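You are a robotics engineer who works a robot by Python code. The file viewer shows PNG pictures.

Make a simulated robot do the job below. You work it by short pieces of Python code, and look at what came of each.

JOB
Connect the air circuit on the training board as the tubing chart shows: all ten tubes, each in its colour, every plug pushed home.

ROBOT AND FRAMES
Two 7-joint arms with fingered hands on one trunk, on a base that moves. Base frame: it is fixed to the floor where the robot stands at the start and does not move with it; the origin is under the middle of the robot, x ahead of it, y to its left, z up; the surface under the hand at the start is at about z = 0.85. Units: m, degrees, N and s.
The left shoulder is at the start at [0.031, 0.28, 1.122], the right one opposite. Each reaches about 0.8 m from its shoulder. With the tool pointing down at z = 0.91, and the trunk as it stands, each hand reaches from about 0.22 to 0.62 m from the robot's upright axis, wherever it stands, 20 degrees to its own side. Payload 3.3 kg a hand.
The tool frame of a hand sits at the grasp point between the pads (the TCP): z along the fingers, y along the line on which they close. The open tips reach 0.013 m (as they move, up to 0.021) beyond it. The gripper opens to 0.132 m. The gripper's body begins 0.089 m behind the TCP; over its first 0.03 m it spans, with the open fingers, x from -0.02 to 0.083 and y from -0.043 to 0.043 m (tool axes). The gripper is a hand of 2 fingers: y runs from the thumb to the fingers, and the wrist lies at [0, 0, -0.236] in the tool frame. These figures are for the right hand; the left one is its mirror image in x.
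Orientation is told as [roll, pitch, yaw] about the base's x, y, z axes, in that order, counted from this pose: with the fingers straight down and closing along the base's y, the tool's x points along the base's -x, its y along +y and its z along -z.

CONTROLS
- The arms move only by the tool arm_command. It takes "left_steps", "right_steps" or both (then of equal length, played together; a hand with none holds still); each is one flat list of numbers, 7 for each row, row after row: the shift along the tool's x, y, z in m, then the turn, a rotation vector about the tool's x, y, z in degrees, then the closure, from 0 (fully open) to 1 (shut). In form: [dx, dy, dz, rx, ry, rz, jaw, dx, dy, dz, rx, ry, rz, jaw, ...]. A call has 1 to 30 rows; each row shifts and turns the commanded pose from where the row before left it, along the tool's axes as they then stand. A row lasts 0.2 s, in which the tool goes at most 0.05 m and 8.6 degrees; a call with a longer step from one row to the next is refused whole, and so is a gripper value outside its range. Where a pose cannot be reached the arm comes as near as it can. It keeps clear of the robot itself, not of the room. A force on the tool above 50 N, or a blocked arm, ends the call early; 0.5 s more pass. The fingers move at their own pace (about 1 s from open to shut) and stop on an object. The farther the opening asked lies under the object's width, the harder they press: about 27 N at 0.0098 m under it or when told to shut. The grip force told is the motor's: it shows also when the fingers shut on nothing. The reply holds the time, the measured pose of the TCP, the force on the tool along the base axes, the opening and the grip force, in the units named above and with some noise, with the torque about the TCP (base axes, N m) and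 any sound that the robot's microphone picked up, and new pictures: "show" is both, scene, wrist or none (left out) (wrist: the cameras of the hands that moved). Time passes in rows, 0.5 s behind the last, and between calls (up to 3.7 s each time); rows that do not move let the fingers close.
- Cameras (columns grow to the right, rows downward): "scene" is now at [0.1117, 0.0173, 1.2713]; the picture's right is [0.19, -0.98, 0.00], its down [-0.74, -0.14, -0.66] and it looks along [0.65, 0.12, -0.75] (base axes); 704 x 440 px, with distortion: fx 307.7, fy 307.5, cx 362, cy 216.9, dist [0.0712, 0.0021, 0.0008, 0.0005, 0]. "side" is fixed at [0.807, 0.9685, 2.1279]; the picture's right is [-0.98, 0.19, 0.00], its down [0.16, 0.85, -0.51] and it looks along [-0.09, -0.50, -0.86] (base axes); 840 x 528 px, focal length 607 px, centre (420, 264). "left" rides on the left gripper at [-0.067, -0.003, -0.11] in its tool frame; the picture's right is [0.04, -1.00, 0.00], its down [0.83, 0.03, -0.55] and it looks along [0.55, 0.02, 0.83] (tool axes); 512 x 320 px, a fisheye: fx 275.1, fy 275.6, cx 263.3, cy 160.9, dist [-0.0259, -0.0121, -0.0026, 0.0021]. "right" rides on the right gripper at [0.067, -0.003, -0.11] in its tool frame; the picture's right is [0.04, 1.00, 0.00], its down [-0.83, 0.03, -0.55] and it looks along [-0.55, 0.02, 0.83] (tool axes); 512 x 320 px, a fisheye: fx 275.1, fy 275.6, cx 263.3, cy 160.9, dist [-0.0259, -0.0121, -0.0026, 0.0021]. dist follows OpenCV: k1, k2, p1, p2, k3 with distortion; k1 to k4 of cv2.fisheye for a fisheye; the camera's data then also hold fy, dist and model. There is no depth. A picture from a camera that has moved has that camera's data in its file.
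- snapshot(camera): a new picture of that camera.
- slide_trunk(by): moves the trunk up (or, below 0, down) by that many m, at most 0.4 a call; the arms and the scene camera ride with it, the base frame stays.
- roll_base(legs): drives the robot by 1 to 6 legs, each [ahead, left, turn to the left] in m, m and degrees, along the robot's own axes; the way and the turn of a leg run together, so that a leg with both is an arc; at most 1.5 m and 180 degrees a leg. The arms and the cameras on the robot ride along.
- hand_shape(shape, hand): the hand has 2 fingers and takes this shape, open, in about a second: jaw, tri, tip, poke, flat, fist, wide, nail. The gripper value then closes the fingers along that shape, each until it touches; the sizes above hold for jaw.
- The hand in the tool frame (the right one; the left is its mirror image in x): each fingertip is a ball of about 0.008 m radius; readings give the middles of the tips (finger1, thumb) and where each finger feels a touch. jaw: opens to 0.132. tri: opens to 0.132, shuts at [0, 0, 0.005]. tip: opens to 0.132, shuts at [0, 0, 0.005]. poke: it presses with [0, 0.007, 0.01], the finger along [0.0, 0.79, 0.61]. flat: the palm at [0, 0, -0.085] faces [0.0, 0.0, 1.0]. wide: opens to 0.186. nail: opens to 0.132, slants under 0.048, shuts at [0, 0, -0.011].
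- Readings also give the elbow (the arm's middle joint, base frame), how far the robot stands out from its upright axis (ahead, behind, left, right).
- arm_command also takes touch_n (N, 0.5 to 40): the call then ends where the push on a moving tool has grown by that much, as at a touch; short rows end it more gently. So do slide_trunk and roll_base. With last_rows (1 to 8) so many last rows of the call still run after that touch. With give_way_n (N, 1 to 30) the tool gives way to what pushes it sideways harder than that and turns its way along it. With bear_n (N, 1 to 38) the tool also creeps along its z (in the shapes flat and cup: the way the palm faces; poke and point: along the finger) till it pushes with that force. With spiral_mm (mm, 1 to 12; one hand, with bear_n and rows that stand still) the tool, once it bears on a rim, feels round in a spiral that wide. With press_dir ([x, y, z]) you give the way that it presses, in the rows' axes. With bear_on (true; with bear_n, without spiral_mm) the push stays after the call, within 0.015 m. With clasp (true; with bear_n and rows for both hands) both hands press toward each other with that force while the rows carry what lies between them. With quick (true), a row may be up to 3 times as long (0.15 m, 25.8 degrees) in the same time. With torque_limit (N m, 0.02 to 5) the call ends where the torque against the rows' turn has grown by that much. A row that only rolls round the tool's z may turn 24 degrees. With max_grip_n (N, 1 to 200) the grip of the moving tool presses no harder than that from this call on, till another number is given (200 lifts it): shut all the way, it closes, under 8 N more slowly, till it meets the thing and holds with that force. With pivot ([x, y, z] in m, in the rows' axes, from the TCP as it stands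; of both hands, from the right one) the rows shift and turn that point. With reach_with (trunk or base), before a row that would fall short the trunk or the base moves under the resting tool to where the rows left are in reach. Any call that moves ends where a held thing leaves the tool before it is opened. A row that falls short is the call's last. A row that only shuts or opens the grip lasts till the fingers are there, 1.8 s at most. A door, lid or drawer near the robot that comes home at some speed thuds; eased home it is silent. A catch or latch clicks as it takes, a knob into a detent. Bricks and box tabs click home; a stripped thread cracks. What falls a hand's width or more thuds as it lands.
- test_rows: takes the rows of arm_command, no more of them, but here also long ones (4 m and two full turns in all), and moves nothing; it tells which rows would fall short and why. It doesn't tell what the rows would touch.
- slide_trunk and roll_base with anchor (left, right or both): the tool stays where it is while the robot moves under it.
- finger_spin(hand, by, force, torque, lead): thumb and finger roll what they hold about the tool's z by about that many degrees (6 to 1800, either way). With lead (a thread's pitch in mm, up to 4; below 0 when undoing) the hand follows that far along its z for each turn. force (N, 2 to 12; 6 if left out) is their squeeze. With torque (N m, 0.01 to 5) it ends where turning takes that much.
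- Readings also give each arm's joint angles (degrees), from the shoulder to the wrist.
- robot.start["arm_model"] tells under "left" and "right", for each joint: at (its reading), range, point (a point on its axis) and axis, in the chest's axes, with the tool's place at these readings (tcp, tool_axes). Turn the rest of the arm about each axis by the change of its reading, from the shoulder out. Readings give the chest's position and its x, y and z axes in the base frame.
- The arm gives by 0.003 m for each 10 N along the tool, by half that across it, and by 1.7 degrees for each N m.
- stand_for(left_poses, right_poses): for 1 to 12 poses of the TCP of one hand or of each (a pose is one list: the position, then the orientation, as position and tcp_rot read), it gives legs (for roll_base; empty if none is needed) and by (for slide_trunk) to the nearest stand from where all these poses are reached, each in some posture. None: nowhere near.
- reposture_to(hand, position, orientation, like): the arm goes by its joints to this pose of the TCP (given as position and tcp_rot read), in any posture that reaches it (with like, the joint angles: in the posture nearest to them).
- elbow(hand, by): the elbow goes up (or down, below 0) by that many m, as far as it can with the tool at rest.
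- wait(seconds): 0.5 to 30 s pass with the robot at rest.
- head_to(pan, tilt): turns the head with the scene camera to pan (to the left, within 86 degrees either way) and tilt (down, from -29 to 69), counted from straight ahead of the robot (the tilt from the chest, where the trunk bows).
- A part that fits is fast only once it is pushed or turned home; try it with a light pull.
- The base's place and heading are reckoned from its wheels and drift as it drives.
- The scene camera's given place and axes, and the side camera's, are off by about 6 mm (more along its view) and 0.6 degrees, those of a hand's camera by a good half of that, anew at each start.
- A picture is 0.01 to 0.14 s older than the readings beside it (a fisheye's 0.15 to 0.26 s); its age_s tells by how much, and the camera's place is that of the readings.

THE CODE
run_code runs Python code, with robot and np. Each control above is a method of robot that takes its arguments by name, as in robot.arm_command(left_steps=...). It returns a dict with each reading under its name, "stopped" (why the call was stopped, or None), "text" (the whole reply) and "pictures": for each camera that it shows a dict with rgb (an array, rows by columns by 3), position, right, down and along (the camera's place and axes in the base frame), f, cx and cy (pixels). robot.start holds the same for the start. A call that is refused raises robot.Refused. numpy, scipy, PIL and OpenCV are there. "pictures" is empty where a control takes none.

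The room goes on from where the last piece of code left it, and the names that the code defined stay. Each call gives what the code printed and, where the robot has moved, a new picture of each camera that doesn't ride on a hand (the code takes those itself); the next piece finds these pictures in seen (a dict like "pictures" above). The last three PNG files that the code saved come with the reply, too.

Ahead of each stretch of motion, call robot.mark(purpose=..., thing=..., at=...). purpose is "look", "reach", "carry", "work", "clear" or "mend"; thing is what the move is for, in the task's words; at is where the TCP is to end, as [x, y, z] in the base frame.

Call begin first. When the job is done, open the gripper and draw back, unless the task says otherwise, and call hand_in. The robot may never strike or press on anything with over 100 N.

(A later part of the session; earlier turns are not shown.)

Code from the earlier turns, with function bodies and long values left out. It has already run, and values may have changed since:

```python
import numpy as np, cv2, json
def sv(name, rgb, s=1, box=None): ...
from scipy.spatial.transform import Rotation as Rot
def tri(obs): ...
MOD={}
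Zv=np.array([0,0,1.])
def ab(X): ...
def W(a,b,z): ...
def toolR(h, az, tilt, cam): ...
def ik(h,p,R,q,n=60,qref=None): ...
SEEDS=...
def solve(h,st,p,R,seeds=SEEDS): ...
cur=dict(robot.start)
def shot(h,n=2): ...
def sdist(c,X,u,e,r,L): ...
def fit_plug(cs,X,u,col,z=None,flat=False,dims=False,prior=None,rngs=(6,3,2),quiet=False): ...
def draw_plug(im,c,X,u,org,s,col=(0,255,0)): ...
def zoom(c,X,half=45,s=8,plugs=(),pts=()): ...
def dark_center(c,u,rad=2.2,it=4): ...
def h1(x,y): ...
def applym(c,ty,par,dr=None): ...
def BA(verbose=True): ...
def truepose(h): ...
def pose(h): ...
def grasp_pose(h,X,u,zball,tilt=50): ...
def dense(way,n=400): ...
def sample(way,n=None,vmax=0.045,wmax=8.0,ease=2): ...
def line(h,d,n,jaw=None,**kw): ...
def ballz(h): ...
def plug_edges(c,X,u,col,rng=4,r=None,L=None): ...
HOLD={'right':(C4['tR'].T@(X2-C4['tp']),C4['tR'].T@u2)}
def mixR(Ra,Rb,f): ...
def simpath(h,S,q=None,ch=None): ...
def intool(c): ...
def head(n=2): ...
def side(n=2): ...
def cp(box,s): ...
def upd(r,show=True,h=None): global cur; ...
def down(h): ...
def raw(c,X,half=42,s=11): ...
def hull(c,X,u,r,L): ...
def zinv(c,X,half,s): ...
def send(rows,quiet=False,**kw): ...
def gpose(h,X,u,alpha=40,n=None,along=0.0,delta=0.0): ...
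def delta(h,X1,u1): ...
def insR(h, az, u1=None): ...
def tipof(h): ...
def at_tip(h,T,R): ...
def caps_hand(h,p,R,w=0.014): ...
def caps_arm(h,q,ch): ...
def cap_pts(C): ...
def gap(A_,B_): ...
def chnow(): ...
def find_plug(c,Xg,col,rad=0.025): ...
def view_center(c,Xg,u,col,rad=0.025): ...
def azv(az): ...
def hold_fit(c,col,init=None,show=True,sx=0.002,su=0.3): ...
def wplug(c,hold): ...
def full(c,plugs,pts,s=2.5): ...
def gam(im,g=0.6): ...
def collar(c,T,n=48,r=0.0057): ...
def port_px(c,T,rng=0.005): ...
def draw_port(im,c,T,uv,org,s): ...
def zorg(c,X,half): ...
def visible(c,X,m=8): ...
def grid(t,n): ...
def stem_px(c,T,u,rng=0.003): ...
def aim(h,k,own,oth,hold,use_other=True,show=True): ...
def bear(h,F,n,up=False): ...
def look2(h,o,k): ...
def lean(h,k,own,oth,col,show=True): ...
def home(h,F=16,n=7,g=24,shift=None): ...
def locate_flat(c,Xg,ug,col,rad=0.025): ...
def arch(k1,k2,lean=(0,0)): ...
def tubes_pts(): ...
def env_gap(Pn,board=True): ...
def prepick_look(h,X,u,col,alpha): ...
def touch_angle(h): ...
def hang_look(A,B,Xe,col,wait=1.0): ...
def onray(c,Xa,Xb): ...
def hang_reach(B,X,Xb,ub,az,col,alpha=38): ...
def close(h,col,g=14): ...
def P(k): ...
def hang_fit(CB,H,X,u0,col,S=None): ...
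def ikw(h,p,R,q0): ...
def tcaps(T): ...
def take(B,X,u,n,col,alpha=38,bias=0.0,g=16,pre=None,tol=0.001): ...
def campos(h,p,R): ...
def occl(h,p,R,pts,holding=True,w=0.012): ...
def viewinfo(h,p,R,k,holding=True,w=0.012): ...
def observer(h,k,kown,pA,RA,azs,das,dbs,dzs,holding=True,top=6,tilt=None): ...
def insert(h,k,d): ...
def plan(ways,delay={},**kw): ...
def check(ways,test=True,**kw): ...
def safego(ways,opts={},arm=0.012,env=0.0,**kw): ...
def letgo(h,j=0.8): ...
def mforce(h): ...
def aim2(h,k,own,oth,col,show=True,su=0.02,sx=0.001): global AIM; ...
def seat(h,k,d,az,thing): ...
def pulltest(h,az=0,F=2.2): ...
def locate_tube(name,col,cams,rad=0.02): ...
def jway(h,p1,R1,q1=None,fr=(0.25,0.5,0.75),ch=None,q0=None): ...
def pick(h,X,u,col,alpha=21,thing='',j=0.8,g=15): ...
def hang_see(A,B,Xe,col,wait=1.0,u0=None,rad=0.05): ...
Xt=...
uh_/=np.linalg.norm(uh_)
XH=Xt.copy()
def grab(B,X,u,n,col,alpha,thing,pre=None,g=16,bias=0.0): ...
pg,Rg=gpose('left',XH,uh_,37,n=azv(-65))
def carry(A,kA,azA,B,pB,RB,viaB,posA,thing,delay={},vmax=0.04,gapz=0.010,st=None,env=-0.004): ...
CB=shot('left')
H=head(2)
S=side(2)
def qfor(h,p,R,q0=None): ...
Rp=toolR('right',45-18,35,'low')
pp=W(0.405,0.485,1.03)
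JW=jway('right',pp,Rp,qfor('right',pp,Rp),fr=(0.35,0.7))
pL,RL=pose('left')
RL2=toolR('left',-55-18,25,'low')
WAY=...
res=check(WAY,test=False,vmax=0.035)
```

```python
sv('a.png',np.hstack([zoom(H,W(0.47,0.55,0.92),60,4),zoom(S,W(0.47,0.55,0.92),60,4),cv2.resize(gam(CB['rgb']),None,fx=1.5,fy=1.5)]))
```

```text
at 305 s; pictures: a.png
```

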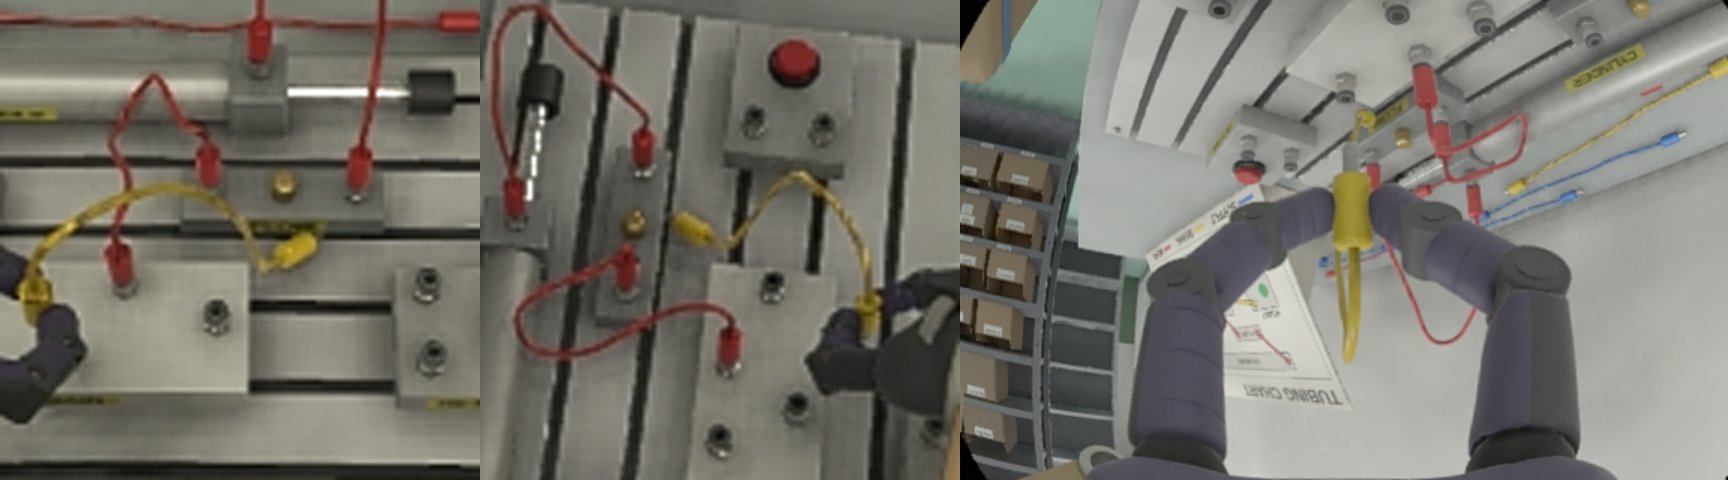

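```python
ch=chnow(); qL=np.array(cur['left_joint angles']); qR=np.array(cur['right_joint angles'])
def ikbest(h,p,R,q0):
    c,Rc=ch; m=MOD[h]; best=None
    for s in [q0]+list(SEEDS)[:3]:
        q,e,er=ik(h,Rc.T@(p-c),Rc.T@R,s)
        if e<0.002 and er<1:
            mar=np.minimum(q-m['lo'],m['hi']-q).min(); sc=min(mar,20)-0.1*np.abs(q-q0).max()
            if best is None or sc>best[0]: best=(sc,mar,q)
    return best
def bodygap(Pn,st=None):
    c,Rc=st or ch; X=(Pn[:,:3]-c)@Rc; lo=np.array([-0.15,-0.19,-0.5]); hi=np.array([0.135,0.19,0.05]); return (np.linalg.norm(np.maximum(np.maximum(lo-X,X-hi),0),axis=1)-Pn[:,3]).min()
for azL in(-55,-20,10):
  for pl in (W(0.42,0.60,1.265),W(0.42,0.55,1.265)):
    RL2=toolR('left',azL-18,18,'low'); bl=ikbest('left',pl,RL2,qL)
    if bl is None: print(azL,'left no'); continue
    pu=azL+8; un=np.sin(np.radians(58))*azv(pu)-np.cos(np.radians(58))*Zv; Xn=pl+0.085*azv(azL)-[0,0,0.225]
    for th in(60,90,120):
        n=Zv-(Zv@un)*un; n/=np.linalg.norm(n); n=Rot.from_rotvec(-np.radians(th)*un).apply(n); pg,Rg=gpose('right',Xn,un,35,n=n); br=ikbest('right',pg,Rg,qR)
        if br is None: print(azL,ab(pl)[1],th,'right no',ab(Rg[:,2]).round(2)); continue
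        PR=cap_pts(caps_hand('right',pg,Rg,0.022)+caps_arm('right',br[2],ch)); PH=cap_pts(caps_hand('right',pg,Rg,0.022))
        print(azL,ab(pl)[1],th,'mL',round(bl[1]),'mR',round(br[1]),br[2].round(),ab(Rg[:,2]).round(2),'body',round(bodygap(PH),3),{k:round(v,2) for k,v in env_gap(PR).items()})
```

```text
-55 0.5999999999999999 60 right no [ 0.94 -0.28 -0.19]
-55 0.5999999999999999 90 right no [ 0.89 -0.12 -0.43]
-55 0.5999999999999999 120 mL 20 mR 0 [  47.   -1.  -85.  111.   -1. -115.  -94.] [ 0.73 -0.06 -0.68] body 0.01 {'chart': 0.2, 'table': 0.15, 'wall': 0.39, 'parts': 0.1, 'tubes': 0.04}
-55 0.5499999999999999 60 mL 21 mR 0 [  -9.  -23.  -65.   90.   81.    5. -157.] [ 0.94 -0.28 -0.19] body -0.038 {'chart': 0.18, 'table': 0.14, 'wall': 0.4, 'parts': 0.09, 'tubes': 0.06}
-55 0.5499999999999999 90 right no [ 0.89 -0.12 -0.43]
-55 0.5499999999999999 120 mL 21 mR 0 [  47.    9.  -84.  121.   -1. -115.  -95.] [ 0.73 -0.06 -0.68] body 0.01 {'chart': 0.18, 'table': 0.15, 'wall': 0.39, 'parts': 0.1, 'tubes': 0.06}
-20 0.5999999999999999 60 mL 17 mR 11 [  71.   -9. -119.  103.  -52. -104.   27.] [ 0.93  0.31 -0.19] body -0.005 {'chart': 0.2, 'table': 0.14, 'wall': 0.37, 'parts': 0.08, 'tubes': -0.0}
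-20 0.5999999999999999 90 mL 17 mR 6 [-10. -17. -46. 115.  34. -45. 163.] [ 0.8   0.42 -0.43] body 0.026 {'chart': 0.19, 'table': 0.14, 'wall': 0.36, 'parts': 0.09, 'tubes': 0.0}
-20 0.5999999999999999 120 mL 17 mR 11 [ 34.  -1. -78. 111.  73. -86. 157.] [ 0.63  0.37 -0.68] body 0.065 {'chart': 0.2, 'table': 0.15, 'wall': 0.36, 'parts': 0.1, 'tubes': 0.01}
-20 0.5499999999999999 60 mL 18 mR 7 [  72.   -1. -121.  112.  -56. -108.   31.] [ 0.93  0.31 -0.19] body -0.005 {'chart': 0.17, 'table': 0.14, 'wall': 0.37, 'parts': 0.09, 'tubes': 0.03}
-20 0.5499999999999999 90 mL 18 mR 4 [-15. -14. -35. 123.  20. -50. 168.] [ 0.8   0.42 -0.43] body 0.026 {'chart': 0.16, 'table': 0.14, 'wall': 0.36, 'parts': 0.1, 'tubes': 0.04}
-20 0.5499999999999999 120 mL 18 mR 15 [ 30.   7. -73. 120.  68. -87. 157.] [ 0.63  0.37 -0.68] body 0.065 {'chart': 0.16, 'table': 0.15, 'wall': 0.36, 'parts': 0.11, 'tubes': 0.04}
10 0.5999999999999999 60 mL 15 mR 39 [  39.   20.  -93.  105.   29.  -29. -102.] [ 0.65  0.73 -0.19] body 0.066 {'chart': 0.17, 'table': 0.14, 'wall': 0.36, 'parts': 0.08, 'tubes': -0.0}
10 0.5999999999999999 90 mL 15 mR 36 [  48.   22.  -79.  108.  -13.  -37. -100.] [ 0.48  0.76 -0.43] body 0.106 {'chart': 0.17, 'table': 0.14, 'wall': 0.36, 'parts': 0.09, 'tubes': -0.0}
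10 0.5999999999999999 120 mL 15 mR 37 [ 69.  14. -82. 103. -46. -34. -90.] [ 0.36  0.64 -0.68] body 0.135 {'chart': 0.19, 'table': 0.15, 'wall': 0.34, 'parts': 0.1, 'tubes': 0.0}
10 0.5499999999999999 60 mL 15 mR 33 [  39.   29.  -92.  111.   28.  -26. -100.] [ 0.65  0.73 -0.19] body 0.066 {'chart': 0.13, 'table': 0.14, 'wall': 0.36, 'parts': 0.09, 'tubes': 0.0}
10 0.5499999999999999 90 mL 15 mR 30 [  46.   31.  -75.  114.  -15.  -33. -100.] [ 0.48  0.76 -0.43] body 0.106 {'chart': 0.13, 'table': 0.14, 'wall': 0.36, 'parts': 0.09, 'tubes': 0.01}
10 0.5499999999999999 120 mL 15 mR 34 [ 68.  24. -80. 110. -46. -31. -91.] [ 0.36  0.64 -0.68] body 0.135 {'chart': 0.15, 'table': 0.15, 'wall': 0.34, 'parts': 0.11, 'tubes': 0.01}
at 305 s; pictures: none, as the robot has not moved
```

```python
azL=8; pl=W(0.40,0.55,1.27); RL2=toolR('left',azL-18,18,'low'); pu=azL+8
un=np.sin(np.radians(58))*azv(pu)-np.cos(np.radians(58))*Zv; Xn=pl+0.085*azv(azL)-[0,0,0.22]
n=Zv-(Zv@un)*un; n/=np.linalg.norm(n); n=Rot.from_rotvec(-np.radians(100)*un).apply(n); pg,Rg=gpose('right',Xn,un,35,n=n); pp=pg-0.075*n-0.015*un
q1=ikbest('right',pp,Rg,np.array([55,25,-80,112,-25,-33,-98.]))[2]; print(q1.round(),ab(pp),qR); JW=jway('right',pp,Rg,q1,fr=(0.25,0.5,0.75))
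for p,R in JW: print(ab(p),ab(R[:,2]).round(2),ab(R[:,0]).round(2))
pL,RL=pose('left')
WAY={'right':[(W(0.43,0.44,1.19),JW[0][1],0.8),(W(0.435,0.43,1.14),JW[1][1],0.8),(W(0.45,0.45,1.09),JW[2][1],0.8),(pp,Rg,0.8)],'left':[(W(0.41,0.615,1.12),mixR(RL,RL2,0.15),1),(W(0.41,0.58,1.23),mixR(RL,RL2,0.5),1),(pl,RL2,1)]}
res=check(WAY,test=False,vmax=0.035,wmax=8.4)
```

```text
[ 47.  43. -62. 124. -38. -30. -92.] [0.4963 0.4853 1.0713] [ 67.8  45.1 -44.2 123.6 -63.2  16.8 147.6]
[0.4529 0.487  1.1915] [ 0.12  0.87 -0.47] [-0.98  0.19  0.09]
[0.4744 0.4943 1.1553] [ 0.24  0.85 -0.46] [-0.69 -0.18 -0.7 ]
[0.4895 0.4938 1.1152] [ 0.36  0.8  -0.48] [ 0.13 -0.55 -0.83]
left q [150.  -7. -98. 101. -70.  39. 119.] ikerr 0.0041 {'chart': (0.33, 0), 'table': (0.156, 0), 'wall': (0.445, 7), 'parts': (0.104, 0), 'tubes': (0.054, 0)}
right q [ 51.  44. -67. 125. -34. -30. -91.] ikerr 0.0 {'chart': (0.105, 28), 'table': (0.175, 28), 'wall': (0.363, 28), 'parts': (0.128, 28), 'tubes': (0.05, 28)}
arm-arm 0.101 at 13 of 29 end 0.136
at 305 s; pictures: none, as the robot has not moved
```

```python
qF=np.array([80,4,-102,106,-61,-35,47.]); out=[]
for azL in(-25,-10,5):
  for pl in (W(0.43,0.55,1.30),W(0.46,0.52,1.31),W(0.46,0.57,1.31)):
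    RL2=toolR('left',azL-18,22,'low'); bl=ikbest('left',pl,RL2,qL)
    if bl is None or bl[1]<5: continue
    pu=azL+8; un=np.sin(np.radians(58))*azv(pu)-np.cos(np.radians(58))*Zv; Xn=pl+0.085*azv(azL)-[0,0,0.22]
    for th in(0,20,40,60):
        n=Zv-(Zv@un)*un; n/=np.linalg.norm(n); n=Rot.from_rotvec(-np.radians(th)*un).apply(n); pg,Rg=gpose('right',Xn,un,32,n=n); br=ikbest('right',pg,Rg,qF)
        if br is None: continue
        PR=cap_pts(caps_hand('right',pg,Rg,0.022)+caps_arm('right',br[2],ch)); PH=cap_pts(caps_hand('right',pg,Rg,0.022))
        print(azL,ab(pl)[:2].round(2),th,'mL',round(bl[1]),'mR',round(br[1]),br[2].round(),ab(Rg[:,2]).round(2),ab(Rg[:,0]).round(2),'body',round(bodygap(PH),3),'tubes',round(env_gap(PR)['tubes'],2),'turn',round(np.degrees(Rot.from_matrix(pose('right')[1].T@Rg).magnitude())),round(np.degrees(Rot.from_matrix(toolR('right',30,32,'low').T@Rg).magnitude())))
```

```text
-25 [0.43 0.55] 20 mL 18 mR 3 [  -6.  -20.  -63.   91.   68.    6. -127.] [ 0.99 -0.11 -0.03] [-0.06 -0.29 -0.96] body -0.013 tubes 0.01 turn 152 72
-25 [0.43 0.55] 40 mL 18 mR 13 [  -3.  -10.  -66.  105.   66.  -10. -147.] [ 0.99  0.05 -0.11] [-0.06 -0.55 -0.83] body -0.013 tubes 0.02 turn 162 63
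-25 [0.43 0.55] 60 mL 18 mR 5 [   2.   -4.  -68.  116.   68.  -28. -167.] [ 0.96  0.19 -0.22] [ 0.   -0.77 -0.64] body -0.005 tubes 0.03 turn 172 58
-25 [0.46 0.52] 0 mL 18 mR 0 [   7.  -23.  -66.   78.   84.    1. -102.] [ 0.96 -0.29  0.  ] [-0.  0. -1.] body 0.026 tubes 0.04 turn 142 85
-25 [0.46 0.52] 20 mL 18 mR 8 [  -1.  -15.  -60.   97.   67.   -1. -128.] [ 0.99 -0.11 -0.03] [-0.06 -0.29 -0.96] body 0.017 tubes 0.04 turn 152 72
-25 [0.46 0.52] 40 mL 18 mR 17 [   2.   -6.  -63.  109.   65.  -17. -146.] [ 0.99  0.05 -0.11] [-0.06 -0.55 -0.83] body 0.017 tubes 0.03 turn 162 63
-25 [0.46 0.52] 60 mL 18 mR 8 [   8.    1.  -65.  118.   66.  -35. -164.] [ 0.96  0.19 -0.22] [ 0.   -0.77 -0.64] body 0.025 tubes 0.03 turn 172 58
-25 [0.46 0.57] 20 mL 17 mR 0 [   4.  -23.  -64.   83.   72.    0. -123.] [ 0.99 -0.11 -0.03] [-0.06 -0.29 -0.96] body 0.017 tubes 0.02 turn 152 72
-25 [0.46 0.57] 40 mL 17 mR 9 [   5.  -14.  -67.   98.   68.  -14. -144.] [ 0.99  0.05 -0.11] [-0.06 -0.55 -0.83] body 0.017 tubes 0.01 turn 162 63
-25 [0.46 0.57] 60 mL 17 mR 13 [  78.    2. -115.  113.  -23. -102.   -4.] [ 0.96  0.19 -0.22] [ 0.   -0.77 -0.64] body 0.025 tubes 0.01 turn 172 58
-10 [0.43 0.55] 0 mL 16 mR 5 [  -4.  -18.  -64.   90.   64.    5. -108.] [ 1.   -0.03  0.  ] [-0.  0. -1.] body -0.008 tubes 0.02 turn 142 75
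-10 [0.43 0.55] 20 mL 16 mR 16 [   0.   -7.  -67.  102.   60.   -8. -124.] [ 0.99  0.15 -0.03] [ 0.02 -0.29 -0.96] body -0.005 tubes 0.01 turn 154 65
-10 [0.43 0.55] 40 mL 16 mR 25 [   7.    4.  -72.  111.   59.  -24. -136.] [ 0.95  0.31 -0.11] [ 0.09 -0.55 -0.83] body 0.005 tubes 0.01 turn 166 59
-10 [0.43 0.55] 60 mL 16 mR 19 [  85.   -1. -122.  119.  -59.  -96.   36.] [ 0.88  0.43 -0.22] [ 0.2  -0.74 -0.64] body 0.022 tubes 0.02 turn 178 59
-10 [0.46 0.52] 0 mL 14 mR 9 [   1.  -14.  -61.   95.   63.   -2. -108.] [ 1.   -0.03  0.  ] [-0.  0. -1.] body 0.022 tubes 0.04 turn 142 75
-10 [0.46 0.52] 20 mL 14 mR 21 [   5.   -2.  -65.  105.   59.  -15. -121.] [ 0.99  0.15 -0.03] [ 0.02 -0.29 -0.96] body 0.025 tubes 0.03 turn 154 65
-10 [0.46 0.52] 40 mL 14 mR 11 [  81.    2. -122.  114.  -57. -104.   51.] [ 0.95  0.31 -0.11] [ 0.09 -0.55 -0.83] body 0.035 tubes 0.03 turn 166 59
-10 [0.46 0.52] 60 mL 14 mR 15 [  96.   -4. -132.  119.  -63.  -91.   55.] [ 0.88  0.43 -0.22] [ 0.2  -0.74 -0.64] body 0.051 tubes 0.04 turn 178 59
-10 [0.46 0.57] 0 mL 15 mR 0 [  69.  -14. -116.   88.  -31. -115.   55.] [ 1.   -0.03  0.  ] [-0.  0. -1.] body 0.022 tubes 0.04 turn 142 75
-10 [0.46 0.57] 20 mL 15 mR 5 [  72.   -9. -116.   97.  -46. -110.   51.] [ 0.99  0.15 -0.03] [ 0.02 -0.29 -0.96] body 0.025 tubes 0.02 turn 154 65
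-10 [0.46 0.57] 40 mL 15 mR 14 [  80.   -6. -119.  106.  -53. -101.   45.] [ 0.95  0.31 -0.11] [ 0.09 -0.55 -0.83] body 0.035 tubes 0.01 turn 166 59
-10 [0.46 0.57] 60 mL 15 mR 15 [  95.   -8. -128.  113.  -53.  -86.   42.] [ 0.88  0.43 -0.22] [ 0.2  -0.74 -0.64] body 0.052 tubes 0.01 turn 178 59
5 [0.43 0.55] 0 mL 14 mR 18 [   2.   -5.  -68.   99.   57.   -8. -103.] [0.97 0.22 0.  ] [-0. -0. -1.] body -0.001 tubes 0.03 turn 143 67
5 [0.43 0.55] 20 mL 14 mR 30 [  11.    7.  -74.  107.   53.  -19. -110.] [ 0.92  0.4  -0.03] [ 0.09 -0.28 -0.96] body 0.013 tubes 0.01 turn 156 60
5 [0.43 0.55] 40 mL 14 mR 30 [  24.   18.  -83.  114.   48.  -32. -112.] [ 0.83  0.54 -0.11] [ 0.23 -0.51 -0.83] body 0.033 tubes 0.0 turn 170 58
5 [0.43 0.55] 60 mL 14 mR 25 [  41.   27.  -91.  119.   34.  -42. -106.] [ 0.73  0.64 -0.22] [ 0.38 -0.67 -0.64] body 0.056 tubes 0.01 turn 175 63
5 [0.46 0.52] 0 mL 7 mR 23 [   7.   -0.  -66.  103.   55.  -15. -100.] [0.97 0.22 0.  ] [-0. -0. -1.] body 0.029 tubes 0.04 turn 143 67
5 [0.46 0.52] 20 mL 7 mR 33 [  17.   13.  -74.  110.   51.  -24. -103.] [ 0.92  0.4  -0.03] [ 0.09 -0.28 -0.96] body 0.043 tubes 0.03 turn 156 60
5 [0.46 0.52] 40 mL 7 mR 29 [  32.   25.  -84.  115.   44.  -34. -101.] [ 0.83  0.54 -0.11] [ 0.23 -0.51 -0.83] body 0.062 tubes 0.03 turn 170 58
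5 [0.46 0.52] 60 mL 7 mR 26 [ 52.  33. -95. 118.  29. -40. -92.] [ 0.73  0.64 -0.22] [ 0.38 -0.67 -0.64] body 0.086 tubes 0.04 turn 175 63
5 [0.46 0.57] 0 mL 13 mR 8 [  75.  -13. -121.   94.  -48. -107.   75.] [0.97 0.22 0.  ] [-0. -0. -1.] body 0.029 tubes 0.04 turn 143 67
5 [0.46 0.57] 20 mL 13 mR 27 [  18.    4.  -76.  101.   53.  -24. -105.] [ 0.92  0.4  -0.03] [ 0.09 -0.28 -0.96] body 0.043 tubes 0.02 turn 156 60
5 [0.46 0.57] 40 mL 13 mR 36 [  32.   15.  -85.  108.   46.  -35. -105.] [ 0.83  0.54 -0.11] [ 0.23 -0.51 -0.83] body 0.063 tubes 0.01 turn 170 58
5 [0.46 0.57] 60 mL 13 mR 32 [ 53.  23. -97. 112.  31. -44. -93.] [ 0.73  0.64 -0.22] [ 0.38 -0.67 -0.64] body 0.086 tubes 0.0 turn 175 63
at 305 s; pictures: none, as the robot has not moved
```

```python
azL=-10; pl=W(0.455,0.54,1.305); RL2=toolR('left',azL-18,22,'low'); pu=azL+8
un=np.sin(np.radians(58))*azv(pu)-np.cos(np.radians(58))*Zv; Xn=pl+0.085*azv(azL)-[0,0,0.22]
n=Zv-(Zv@un)*un; n/=np.linalg.norm(n); n=Rot.from_rotvec(-np.radians(70)*un).apply(n); pg,Rg=gpose('right',Xn,un,32,n=n)
Rp=mixR(Rg,toolR('right',45-18,40,'low'),0.45); pp=W(0.475,0.455,1.075)
q1=ikbest('right',pp,Rp,qF)[2]; print(q1.round()); JW=jway('right',pp,Rp,q1,fr=(0.33,0.66))
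pL,RL=pose('left')
WAY={'right':[(W(0.43,0.43,1.17),JW[0][1],0.8),(W(0.44,0.43,1.11),JW[1][1],0.8),(pp,Rp,0.8)],'left':[(W(0.41,0.615,1.12),mixR(RL,RL2,0.1),1),(W(0.425,0.59,1.25),mixR(RL,RL2,0.5),1),(pl,RL2,1)]}
robot.mark(purpose='mend',thing='fallen plug of the yellow tube',at=list(pp))
r=safego(WAY,vmax=0.035,wmax=8.4)
if r:
    upd(robot.wait(seconds=0.8),False); CB=shot('right'); H=head(2); S=side(2)
    sv('a.png',np.hstack([cv2.resize(gam(CB['rgb']),None,fx=1.5,fy=1.5),zoom(H,Xn,60,4),zoom(S,Xn,60,4)]))
```

```text
[  89.   25. -109.  139.  -59.  -71.   33.]
left q [ 149.   -4. -102.   92.  -69.   36.   91.] ikerr 0.0047 {'chart': (0.322, 21), 'table': (0.158, 0), 'wall': (0.415, 21), 'parts': (0.105, 0), 'tubes': (0.055, 0)}
right q [ 101.   18. -124.  139.  -45.  -71.   36.] ikerr 0.0047 {'chart': (0.142, 17), 'table': (0.195, 21), 'wall': (0.379, 21), 'parts': (0.146, 21), 'tubes': (0.075, 21)}
arm-arm 0.096 at 11 of 22 end 0.127
   ['left hand would fall short: row 3, 5 (row 3: joint 3, 4 at its end (1 is at the shoulder); short by 0.009 m and 0.0 degrees; another posture of the arm reaches the last pose; with reach_with the robot looks for a place from which the rows are in reach)', 'right hand would fall short: row 13, 14, 16 (row 13: joint 3, 4 at its end (1 is at the shoulder); short by 0.007 m and 8.0 degrees; another posture of the arm reaches the last pose; with reach_with the robot looks for a place from which the rows are in reach)']
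NOT MOVED
at 305 s; pictures: scene, side
```

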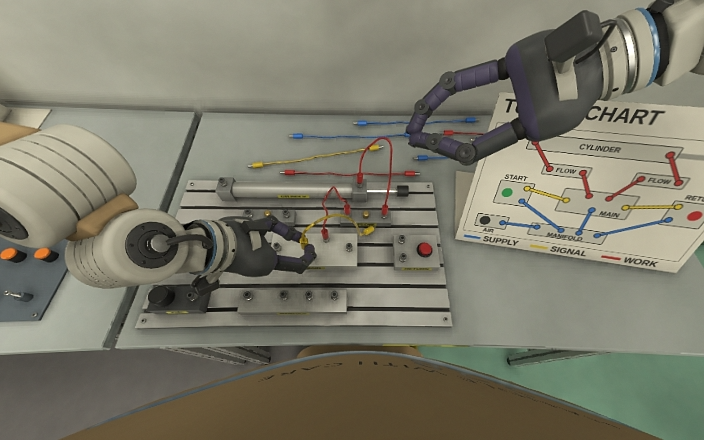

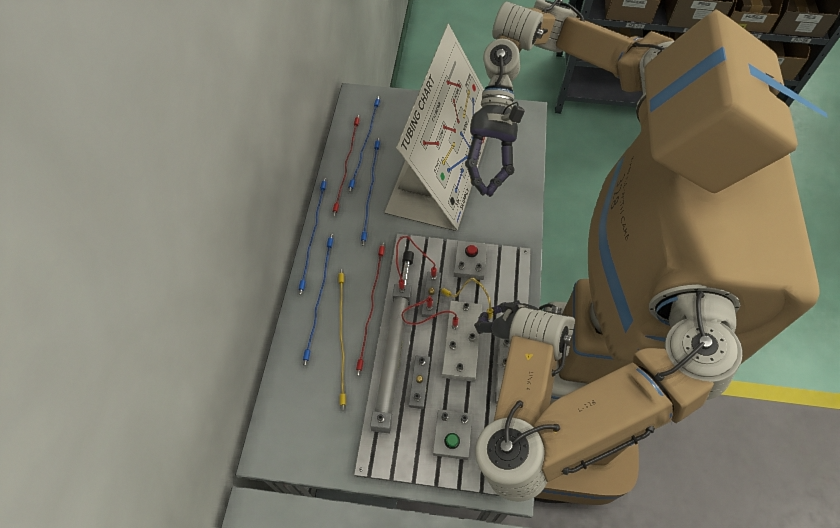

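```python
WAY={'right':[(W(0.465,0.46,1.18),JW[0][1],0.8),(W(0.475,0.455,1.12),JW[1][1],0.8),(W(0.485,0.465,1.075),Rp,0.8)],'left':[(W(0.415,0.595,1.09),mixR(RL,RL2,0.1),1),(W(0.44,0.57,1.22),mixR(RL,RL2,0.45),1),(pl,RL2,1)]}
r=safego(WAY,vmax=0.035,wmax=8.4,delay={'right':3})
if r:
    upd(robot.wait(seconds=0.8),False); CB=shot('right'); H=head(2); S=side(2)
    sv('a.png',np.hstack([cv2.resize(gam(CB['rgb']),None,fx=1.5,fy=1.5),zoom(H,Xn,60,4),zoom(S,Xn,60,4)]))
```

```text
left q [ 150.   -4. -102.   92.  -68.   36.   92.] ikerr 0.0 {'chart': (0.31, 3), 'table': (0.161, 0), 'wall': (0.415, 11), 'parts': (0.108, 0), 'tubes': (0.048, 1)}
right q [  85.   25. -104.  136.  -58.  -69.   27.] ikerr 0.0 {'chart': (0.135, 19), 'table': (0.195, 24), 'wall': (0.369, 24), 'parts': (0.148, 24), 'tubes': (0.064, 24)}
arm-arm 0.048 at 9 of 25 end 0.123
   ['every row is in reach']
t 310.6 stopped: None []
  left ab [0.4551 0.5391 1.3034] F [-0.1, -0.1, -0.2] w 0.0129 15.9 tips [[-0.1, 11.7, 4.4], [-0.2, -12.0, 2.6]] touch [[0.0001, 0.0062, 0.0044], [0.0, -0.0068, 0.0028]] q [148.0, -5.0, -99.0, 91.0, -72.0, 35.0, 90.0]
  right ab [0.4841 0.4651 1.073 ] F [-0.6, 1.1, -0.8] w 0.0253 0.0 tips [[0.2, 21.3, 4.6], [0.3, -21.8, 5.5]] touch None q [84.0, 24.0, -101.0, 138.0, -68.0, -70.0, 35.0]
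   meas-cmd right [-2.4  0.7 -3.5] [0.15 0.19 0.1 ]
   meas-cmd left [-0.3 -0.2 -0.7] [ 0.11 -0.   -0.06]
  err right [-2.3  0.7 -3.5] 0.27
  err left [-0.3 -0.2 -0.7] 0.12
at 312 s; pictures: scene, side, a.png
```

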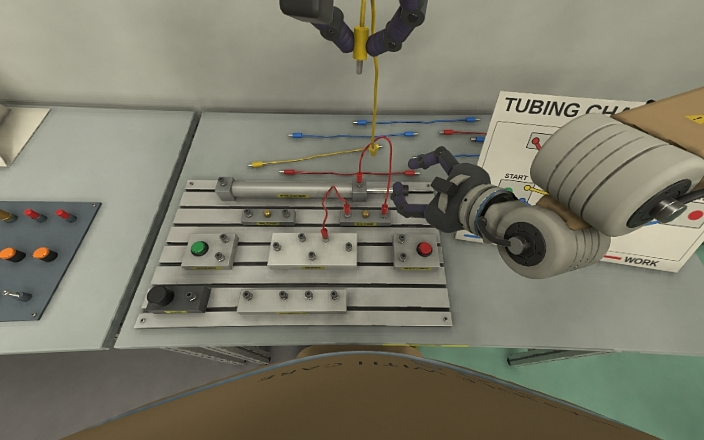

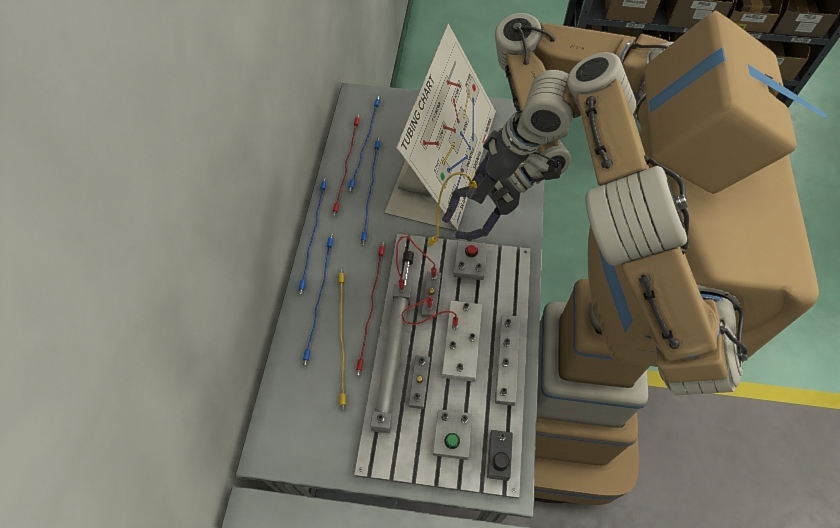

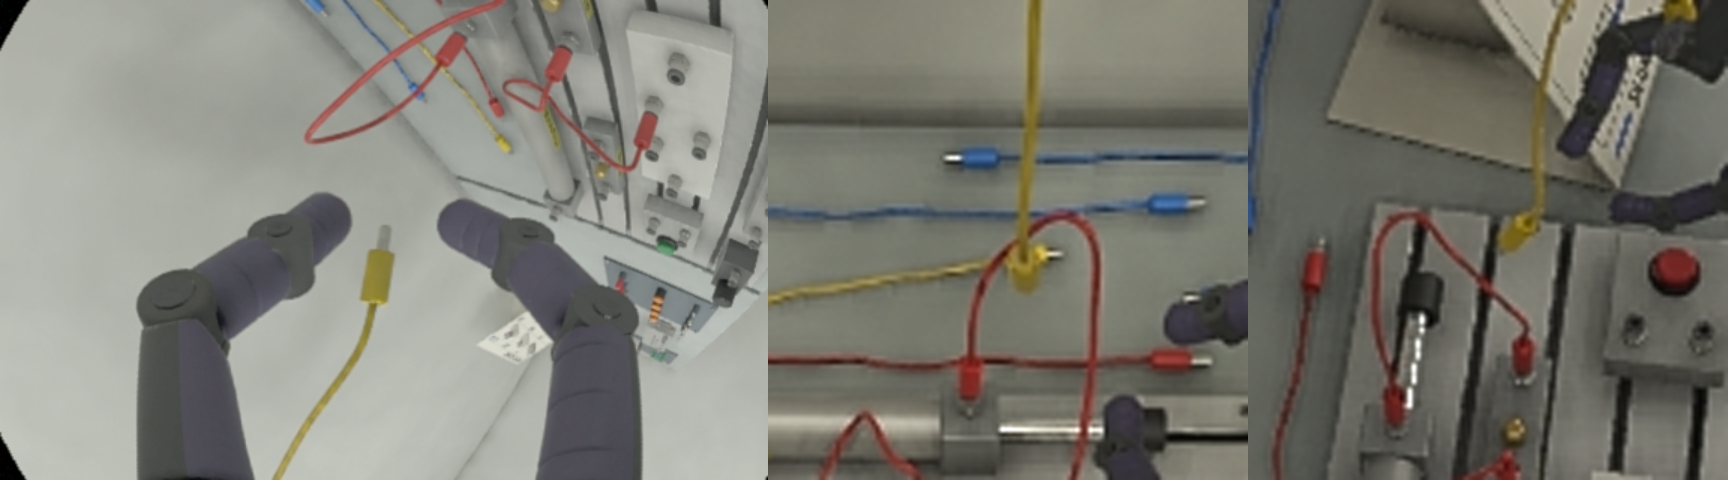

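```python
oh=zorg(H,Xn,60); os_=zorg(S,Xn,60)
X0,e=tri([(CB,np.array([378,277])/1.5),(S,os_+np.array([1518-1248,233])/4),(H,oh+np.array([1025-768,270])/4)]); print(ab(X0),e)
u0=W(0.45,0,-0.9); X1,u1,Xs,us,Xt,ut=hang_fit(CB,S,X0,u0,'yellow')
sv('a.png',np.hstack([zoom(CB,X1,40,6,[(X1,u1)]),zoom(S,Xt,20,12,[(Xs,us)]),zoom(H,X0,20,12,[(X0,ut)])]))
qR=np.array(cur['right_joint angles']); ch=chnow()
def approach(B,X,u,alpha,ths,ref=None,q0=None):
    ref=pose(B)[1] if ref is None else ref; q0=np.array(cur[B+'_joint angles']) if q0 is None else q0; out=[]
    for az in ths:
        n=azv(az); n=n-(n@u)*u; n/=np.linalg.norm(n); pg,Rg=gpose(B,X,u,alpha,n=n); br=ikbest(B,pg,Rg,q0)
        if br is None: print(az,'no'); continue
        PR=cap_pts(caps_hand(B,pg,Rg,0.022)+caps_arm(B,br[2],chnow())); o='left' if B=='right' else 'right'; PO=cap_pts(caps_hand(o,*pose(o))+caps_arm(o,np.array(cur[o+'_joint angles']),chnow()))
        print(az,'m',round(br[1]),br[2].round(),'z',ab(Rg[:,2]).round(2),'turn',round(np.degrees(Rot.from_matrix(ref.T@Rg).magnitude())),'arm',round(gap(PR,PO),3),{k:round(v,3) for k,v in env_gap(PR).items()})
approach('right',X0,ut,32,(40,55,70,85))
```

```text
[0.5232 0.5198 1.0853] [array([-0.5, -0.9]), array([ 0.4, -0.2]), array([-0.5, -0.1])]
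own [0.5244 0.5215 1.0861] [ 0.3794 -0.0923 -0.9206] head [0.525  0.5192 1.0856] [ 0.3157 -0.186  -0.9304] planes [ 0.3463 -0.1377 -0.928 ] angle between planes 5.0
tri [0.5244 0.5204 1.0864] [array([-1.1, -0.1]), array([0.2, 0.3])]
40 m 16 [ 110.   -3. -112.  117.  -68.  -38.   73.] z [ 0.67  0.24 -0.7 ] turn 20 arm 0.023 {'chart': 0.173, 'table': 0.215, 'wall': 0.336, 'parts': 0.167, 'tubes': 0.039}
55 m 21 [ 104.    8. -105.  117.  -63.  -35.   43.] z [ 0.58  0.33 -0.74] turn 15 arm 0.015 {'chart': 0.175, 'table': 0.214, 'wall': 0.329, 'parts': 0.165, 'tubes': 0.045}
70 m 23 [100.  15. -99. 114. -61. -27.  19.] z [ 0.48  0.38 -0.79] turn 21 arm 0.018 {'chart': 0.174, 'table': 0.215, 'wall': 0.319, 'parts': 0.166, 'tubes': 0.045}
85 m 25 [ 99.  17. -96. 108. -59. -15.  -1.] z [ 0.36  0.41 -0.84] turn 33 arm 0.017 {'chart': 0.156, 'table': 0.216, 'wall': 0.311, 'parts': 0.169, 'tubes': 0.046}
at 312 s; pictures: a.png
```

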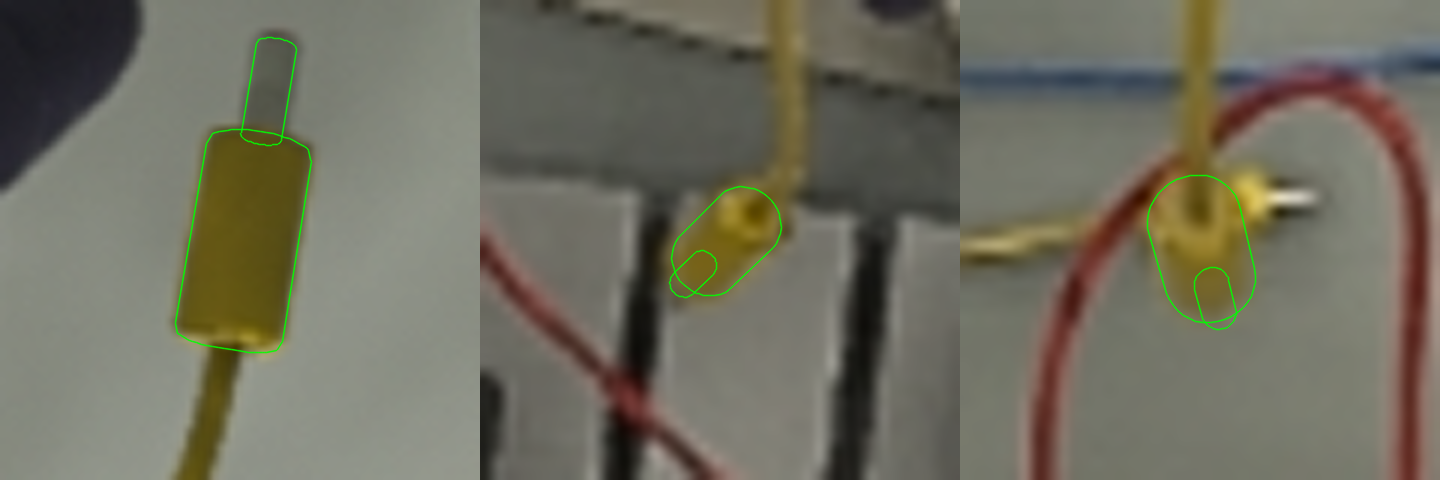

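```python
u=W(0.36,-0.08,-0.93); u/=np.linalg.norm(u); X=W(0.5238,0.5203,1.0858); approach('right',X,u,37,(55,))
n=azv(55); pg,Rg=gpose('right',X,u,37,n=n)
ok=grab('right',X,u,n,'yellow',37,'hanging plug of the yellow tube',pre=[(pg-0.025*n,Rg,0.8)])
HOLD['left']=hold_fit(shot('left'),'yellow',su=0.03)[:2]; print(ok)
```

```text
55 m 23 [ 90.  19. -95. 121. -60. -46.  27.] z [ 0.61  0.44 -0.66] turn 10 arm 0.051 {'chart': 0.169, 'table': 0.215, 'wall': 0.328, 'parts': 0.166, 'tubes': 0.045}
t 314.1 stopped: None []
  right ab [0.5221 0.516  1.0937] F [0.4, 0.0, -0.1] w 0.0253 0.1 tips [[0.2, 21.3, 4.6], [0.3, -21.8, 5.5]] touch None q [89.0, 19.0, -92.0, 123.0, -64.0, -46.0, 29.0]
   meas-cmd right [-2.1 -1.3  1.7] [0.07 0.1  0.19]
  err right [ 0.3 -2.1  5.2] 0.19
right in tool [1.4 3.9 6.8] alpha 37.0 side 0.2 delta -0.2 ahead 2.1 tip [15.9  3.9 26. ]
delta by head 2.1 [array([-1.9,  0.7]), array([-0.2,  0.6])]
shift [-0.8  4.4  0.6]
t 316.4 stopped: None []
  right ab [0.5191 0.5202 1.0926] F [0.2, 0.1, -0.9] w 0.009 15.4 tips [[0.9, 11.8, 5.2], [-0.4, -10.1, 3.1]] touch [[0.0009, 0.0085, 0.0042], [0.001, -0.0056, 0.0036]] q [89.0, 18.0, -92.0, 123.0, -65.0, -47.0, 30.0]
   meas-cmd right [-1.6 -0.5  0.9] [0.12 0.09 0.14]
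right in tool [3.9 1.4 4.7] alpha 37.0 side -1.7 delta -3.4 ahead 1.9 tip [18.4  0.7 24. ]
n-offset -0.7 mm, tips 21.9 apart
left in tool [-0.3 -0.3  2.9] alpha 39.7 side -2.4 delta -1.7 ahead -1.6 tip [-15.6  -1.3  21.4]
True
at 317 s; pictures: scene, side, b.png
```

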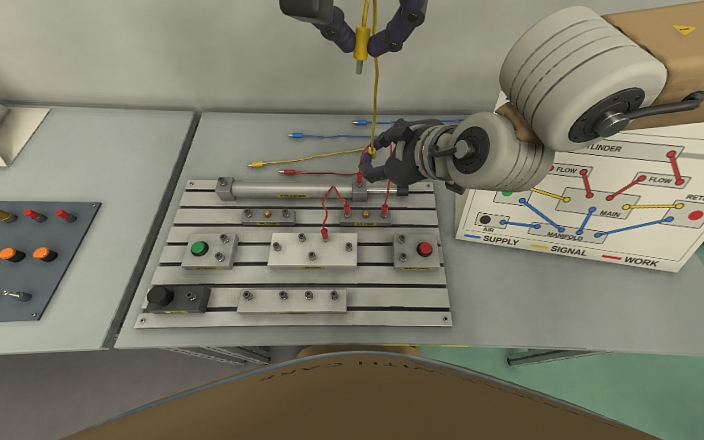

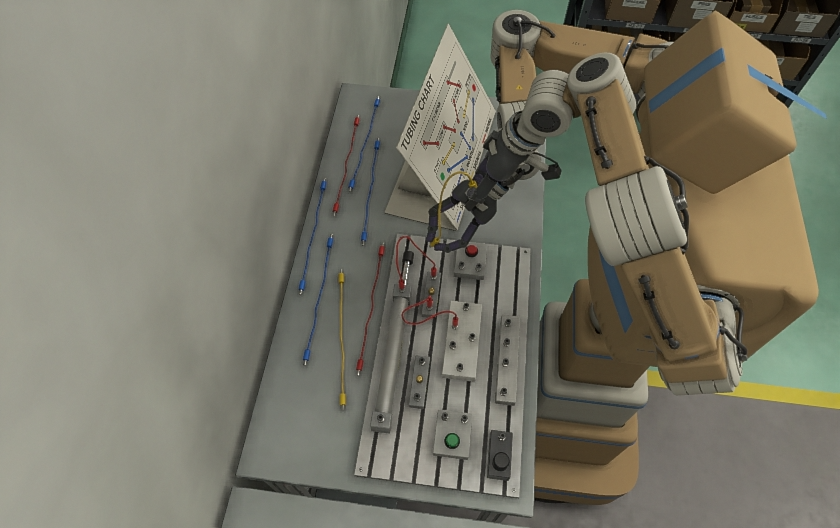

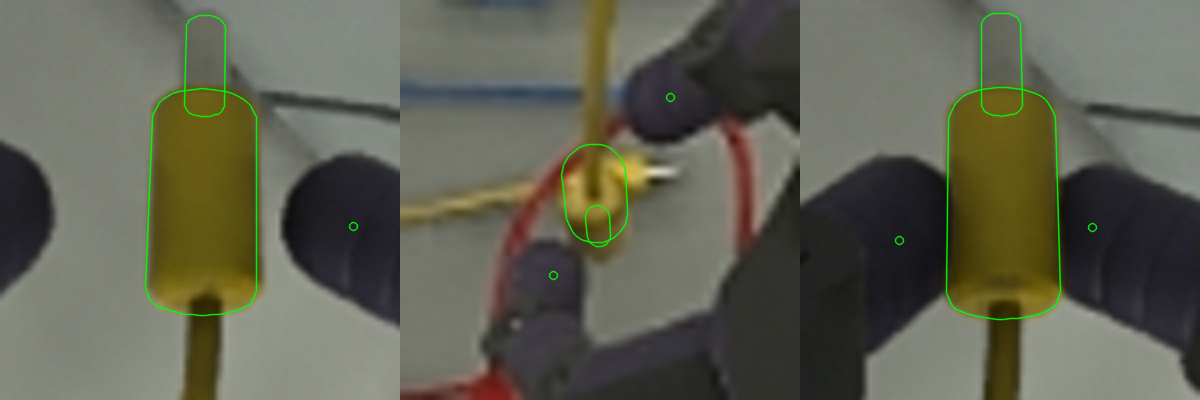

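```python
def recentre(B,col,dl,along=0.0,g=16):
    X1,u1=HOLD[B]; nt=np.cross(u1,[0,1,0]); nt*=np.sign(nt[2]); sh=nt*dl+along*u1
    send({B:np.array([[0,0,0,0,0,0,0.85],list(sh)+[0,0,0,0.85],[0,0,0,0,0,0,0.85],[0,0,0,0,0,0,0.85]]+[[0,0,0,0,0,0,1.0]]*4)},max_grip_n=g)
    C=shot(B); HOLD[B]=(X1-sh,u1); X1,u1,tc=hold_fit(C,col,su=0.02,sx=0.003); HOLD[B]=(X1,u1); print(touch_angle(B)); return zoom(tc,X1,40,6,[(X1,u1)],C['tips'])
robot.mark(purpose='mend',thing='off-centre pinch on the yellow plug',at=list(pose('right')[0]))
im=recentre('right','yellow',-0.0027,0.002); C=shot('left'); X1,u1,tc=hold_fit(C,'yellow',su=0.02); sv('a.png',np.hstack([im,zoom(tc,X1,40,6,[(X1,u1)],C['tips'])]))
```

```text
t 319.4 stopped: None []
  right ab [0.5186 0.5179 1.0886] F [0.2, 0.3, 0.4] w 0.0105 15.7 tips [[0.3, 12.6, 4.1], [-0.6, -10.8, 4.0]] touch [[0.0008, 0.0081, 0.0037], [0.0013, -0.0054, 0.0037]] q [88.0, 19.0, -92.0, 123.0, -64.0, -47.0, 29.0]
   meas-cmd right [-2.   0.  -1.3] [0.13 0.04 0.15]
right in tool [0.5 1.2 4.2] alpha 37.7 side -1.9 delta -1.0 ahead -0.6 tip [15.2  0.4 23.3]
n-offset -1.2 mm, tips 23.4 apart
left in tool [ 0.  -0.7  3.9] alpha 40.6 side -2.3 delta -0.8 ahead -1.0 tip [-15.6  -1.7  22.2]
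at 319 s; pictures: scene, side, a.png
```

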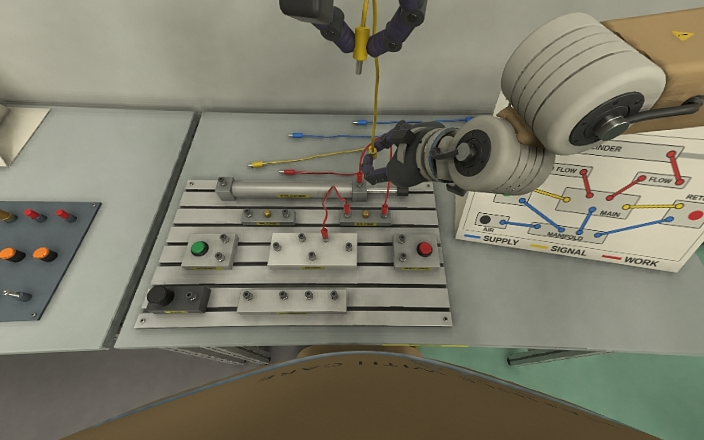

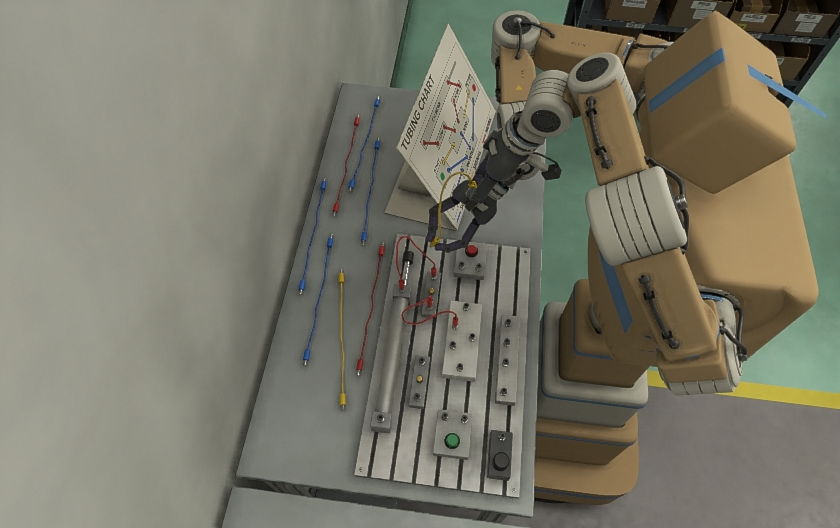

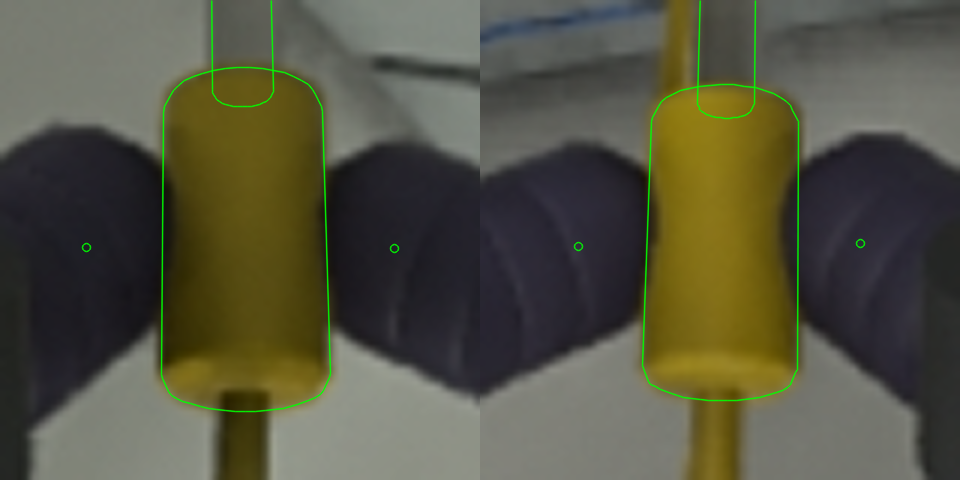

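```python
RB=insR('left',-58); pB=at_tip('left',P('VR')+W(-0.022,0.082,0.085),RB); print(viewinfo('left',pB,RB,'VR'))
RA=insR('right',48); pA=at_tip('right',P('VR')+[0,0,0.010],RA); pR,RR=pose('right'); pL,RL=pose('left')
WAY={'right':[(W(0.455,0.53,1.05),mixR(RR,RA,0.6),1),(pA+[0,0,0.04],RA,1),(pA,RA,1)],'left':[(W(0.445,0.575,1.2),mixR(RL,RB,0.4),1),(W(0.425,0.625,1.09),mixR(RL,RB,0.8),1),(pB,RB,1)]}
def tubelen(WAY,**kw):
    rows,S=plan(WAY,**kw); o=[]
    for a_,b_ in zip(S['left'],S['right']):
        e=[p+R@(HOLD[h][0]-0.03*HOLD[h][1]) for h,(p,R,j) in(('left',a_),('right',b_))]; o.append(np.linalg.norm(e[0]-e[1]))
    print('tube span now %.3f max %.3f'%(o[0],max(o))); return max(o)
tubelen(WAY,vmax=0.035)
robot.mark(purpose='carry',thing='yellow tube, right pilot port to return valve',at=list(pA))
r=safego(WAY,vmax=0.035,env=-0.002)
if r and not r['stopped']: CA=shot('right',3); CB=shot('left',4); d=aim2('right','VR',CA,CB,'yellow')
```

```text
{'clear': np.float64(0.014), 'dist': np.float64(0.248), 'az': -64, 'el': -34, 'off': 19}
tube span now 0.213 max 0.213
left q [  80.   49. -103.  136.  -38.  -33.   13.] ikerr 0.0 {'chart': (0.311, 2), 'table': (0.15, 10), 'wall': (0.416, 0), 'parts': (0.097, 10), 'tubes': (0.042, 10)}
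right q [  69.   12. -102.  110.  -44.  -50.   29.] ikerr 0.0 {'chart': (0.179, 0), 'table': (0.076, 10), 'wall': (0.346, 0), 'parts': (0.022, 10), 'tubes': (0.032, 10)}
arm-arm 0.044 at 10 of 11 end 0.044
   ['every row is in reach']
t 322.8 stopped: None []
  left ab [0.4165 0.642  1.0144] F [-0.9, 0.1, 0.6] w 0.0109 15.9 tips [[0.3, 11.3, 4.7], [-0.2, -12.0, 2.6]] touch [[0.0006, 0.0057, 0.0042], [0.0004, -0.0063, 0.0041]] q [89.0, 46.0, -114.0, 138.0, -32.0, -34.0, 16.0]
  right ab [0.44   0.5587 0.9439] F [0.0, 0.7, 0.0] w 0.0104 15.5 tips [[0.3, 11.8, 3.9], [-0.6, -10.8, 4.0]] touch [[0.001, 0.0068, 0.0029], [0.0018, -0.0057, 0.0028]] q [71.0, 12.0, -104.0, 112.0, -46.0, -50.0, 34.0]
   meas-cmd right [-1.4 -0.5  1.2] [-0.09 -0.15  0.16]
   meas-cmd left [-0.4 -3.5 -2.5] [ 0.1   0.16 -0.09]
  err right [ 0.9 -0.7  2.3] 0.3
  err left [-0.1 -4.1 -2. ] 0.16
right in tool [0.8 1.1 3.7] alpha 38.4 side -1.7 delta -1.6 ahead -0.7 tip [15.8  0.3 22.6]
right across by sleeve 0.9 by stem 0.8 scores 0.89 0.72 tilt seen -0.1 mm per pic px 0.054
   by height [  0.3   1.8 -10.9]
left across by sleeve 0.9 by stem 2.4 scores 0.77 0.72 tilt seen 0.6 mm per pic px 0.076
offset (a,b,z) mm [  1.4   2.7 -11.9] port [0.4413 0.5634 0.904 ] tilt [-0.006 -0.01  -1.   ]
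at 323 s; pictures: scene, side, a.png
```

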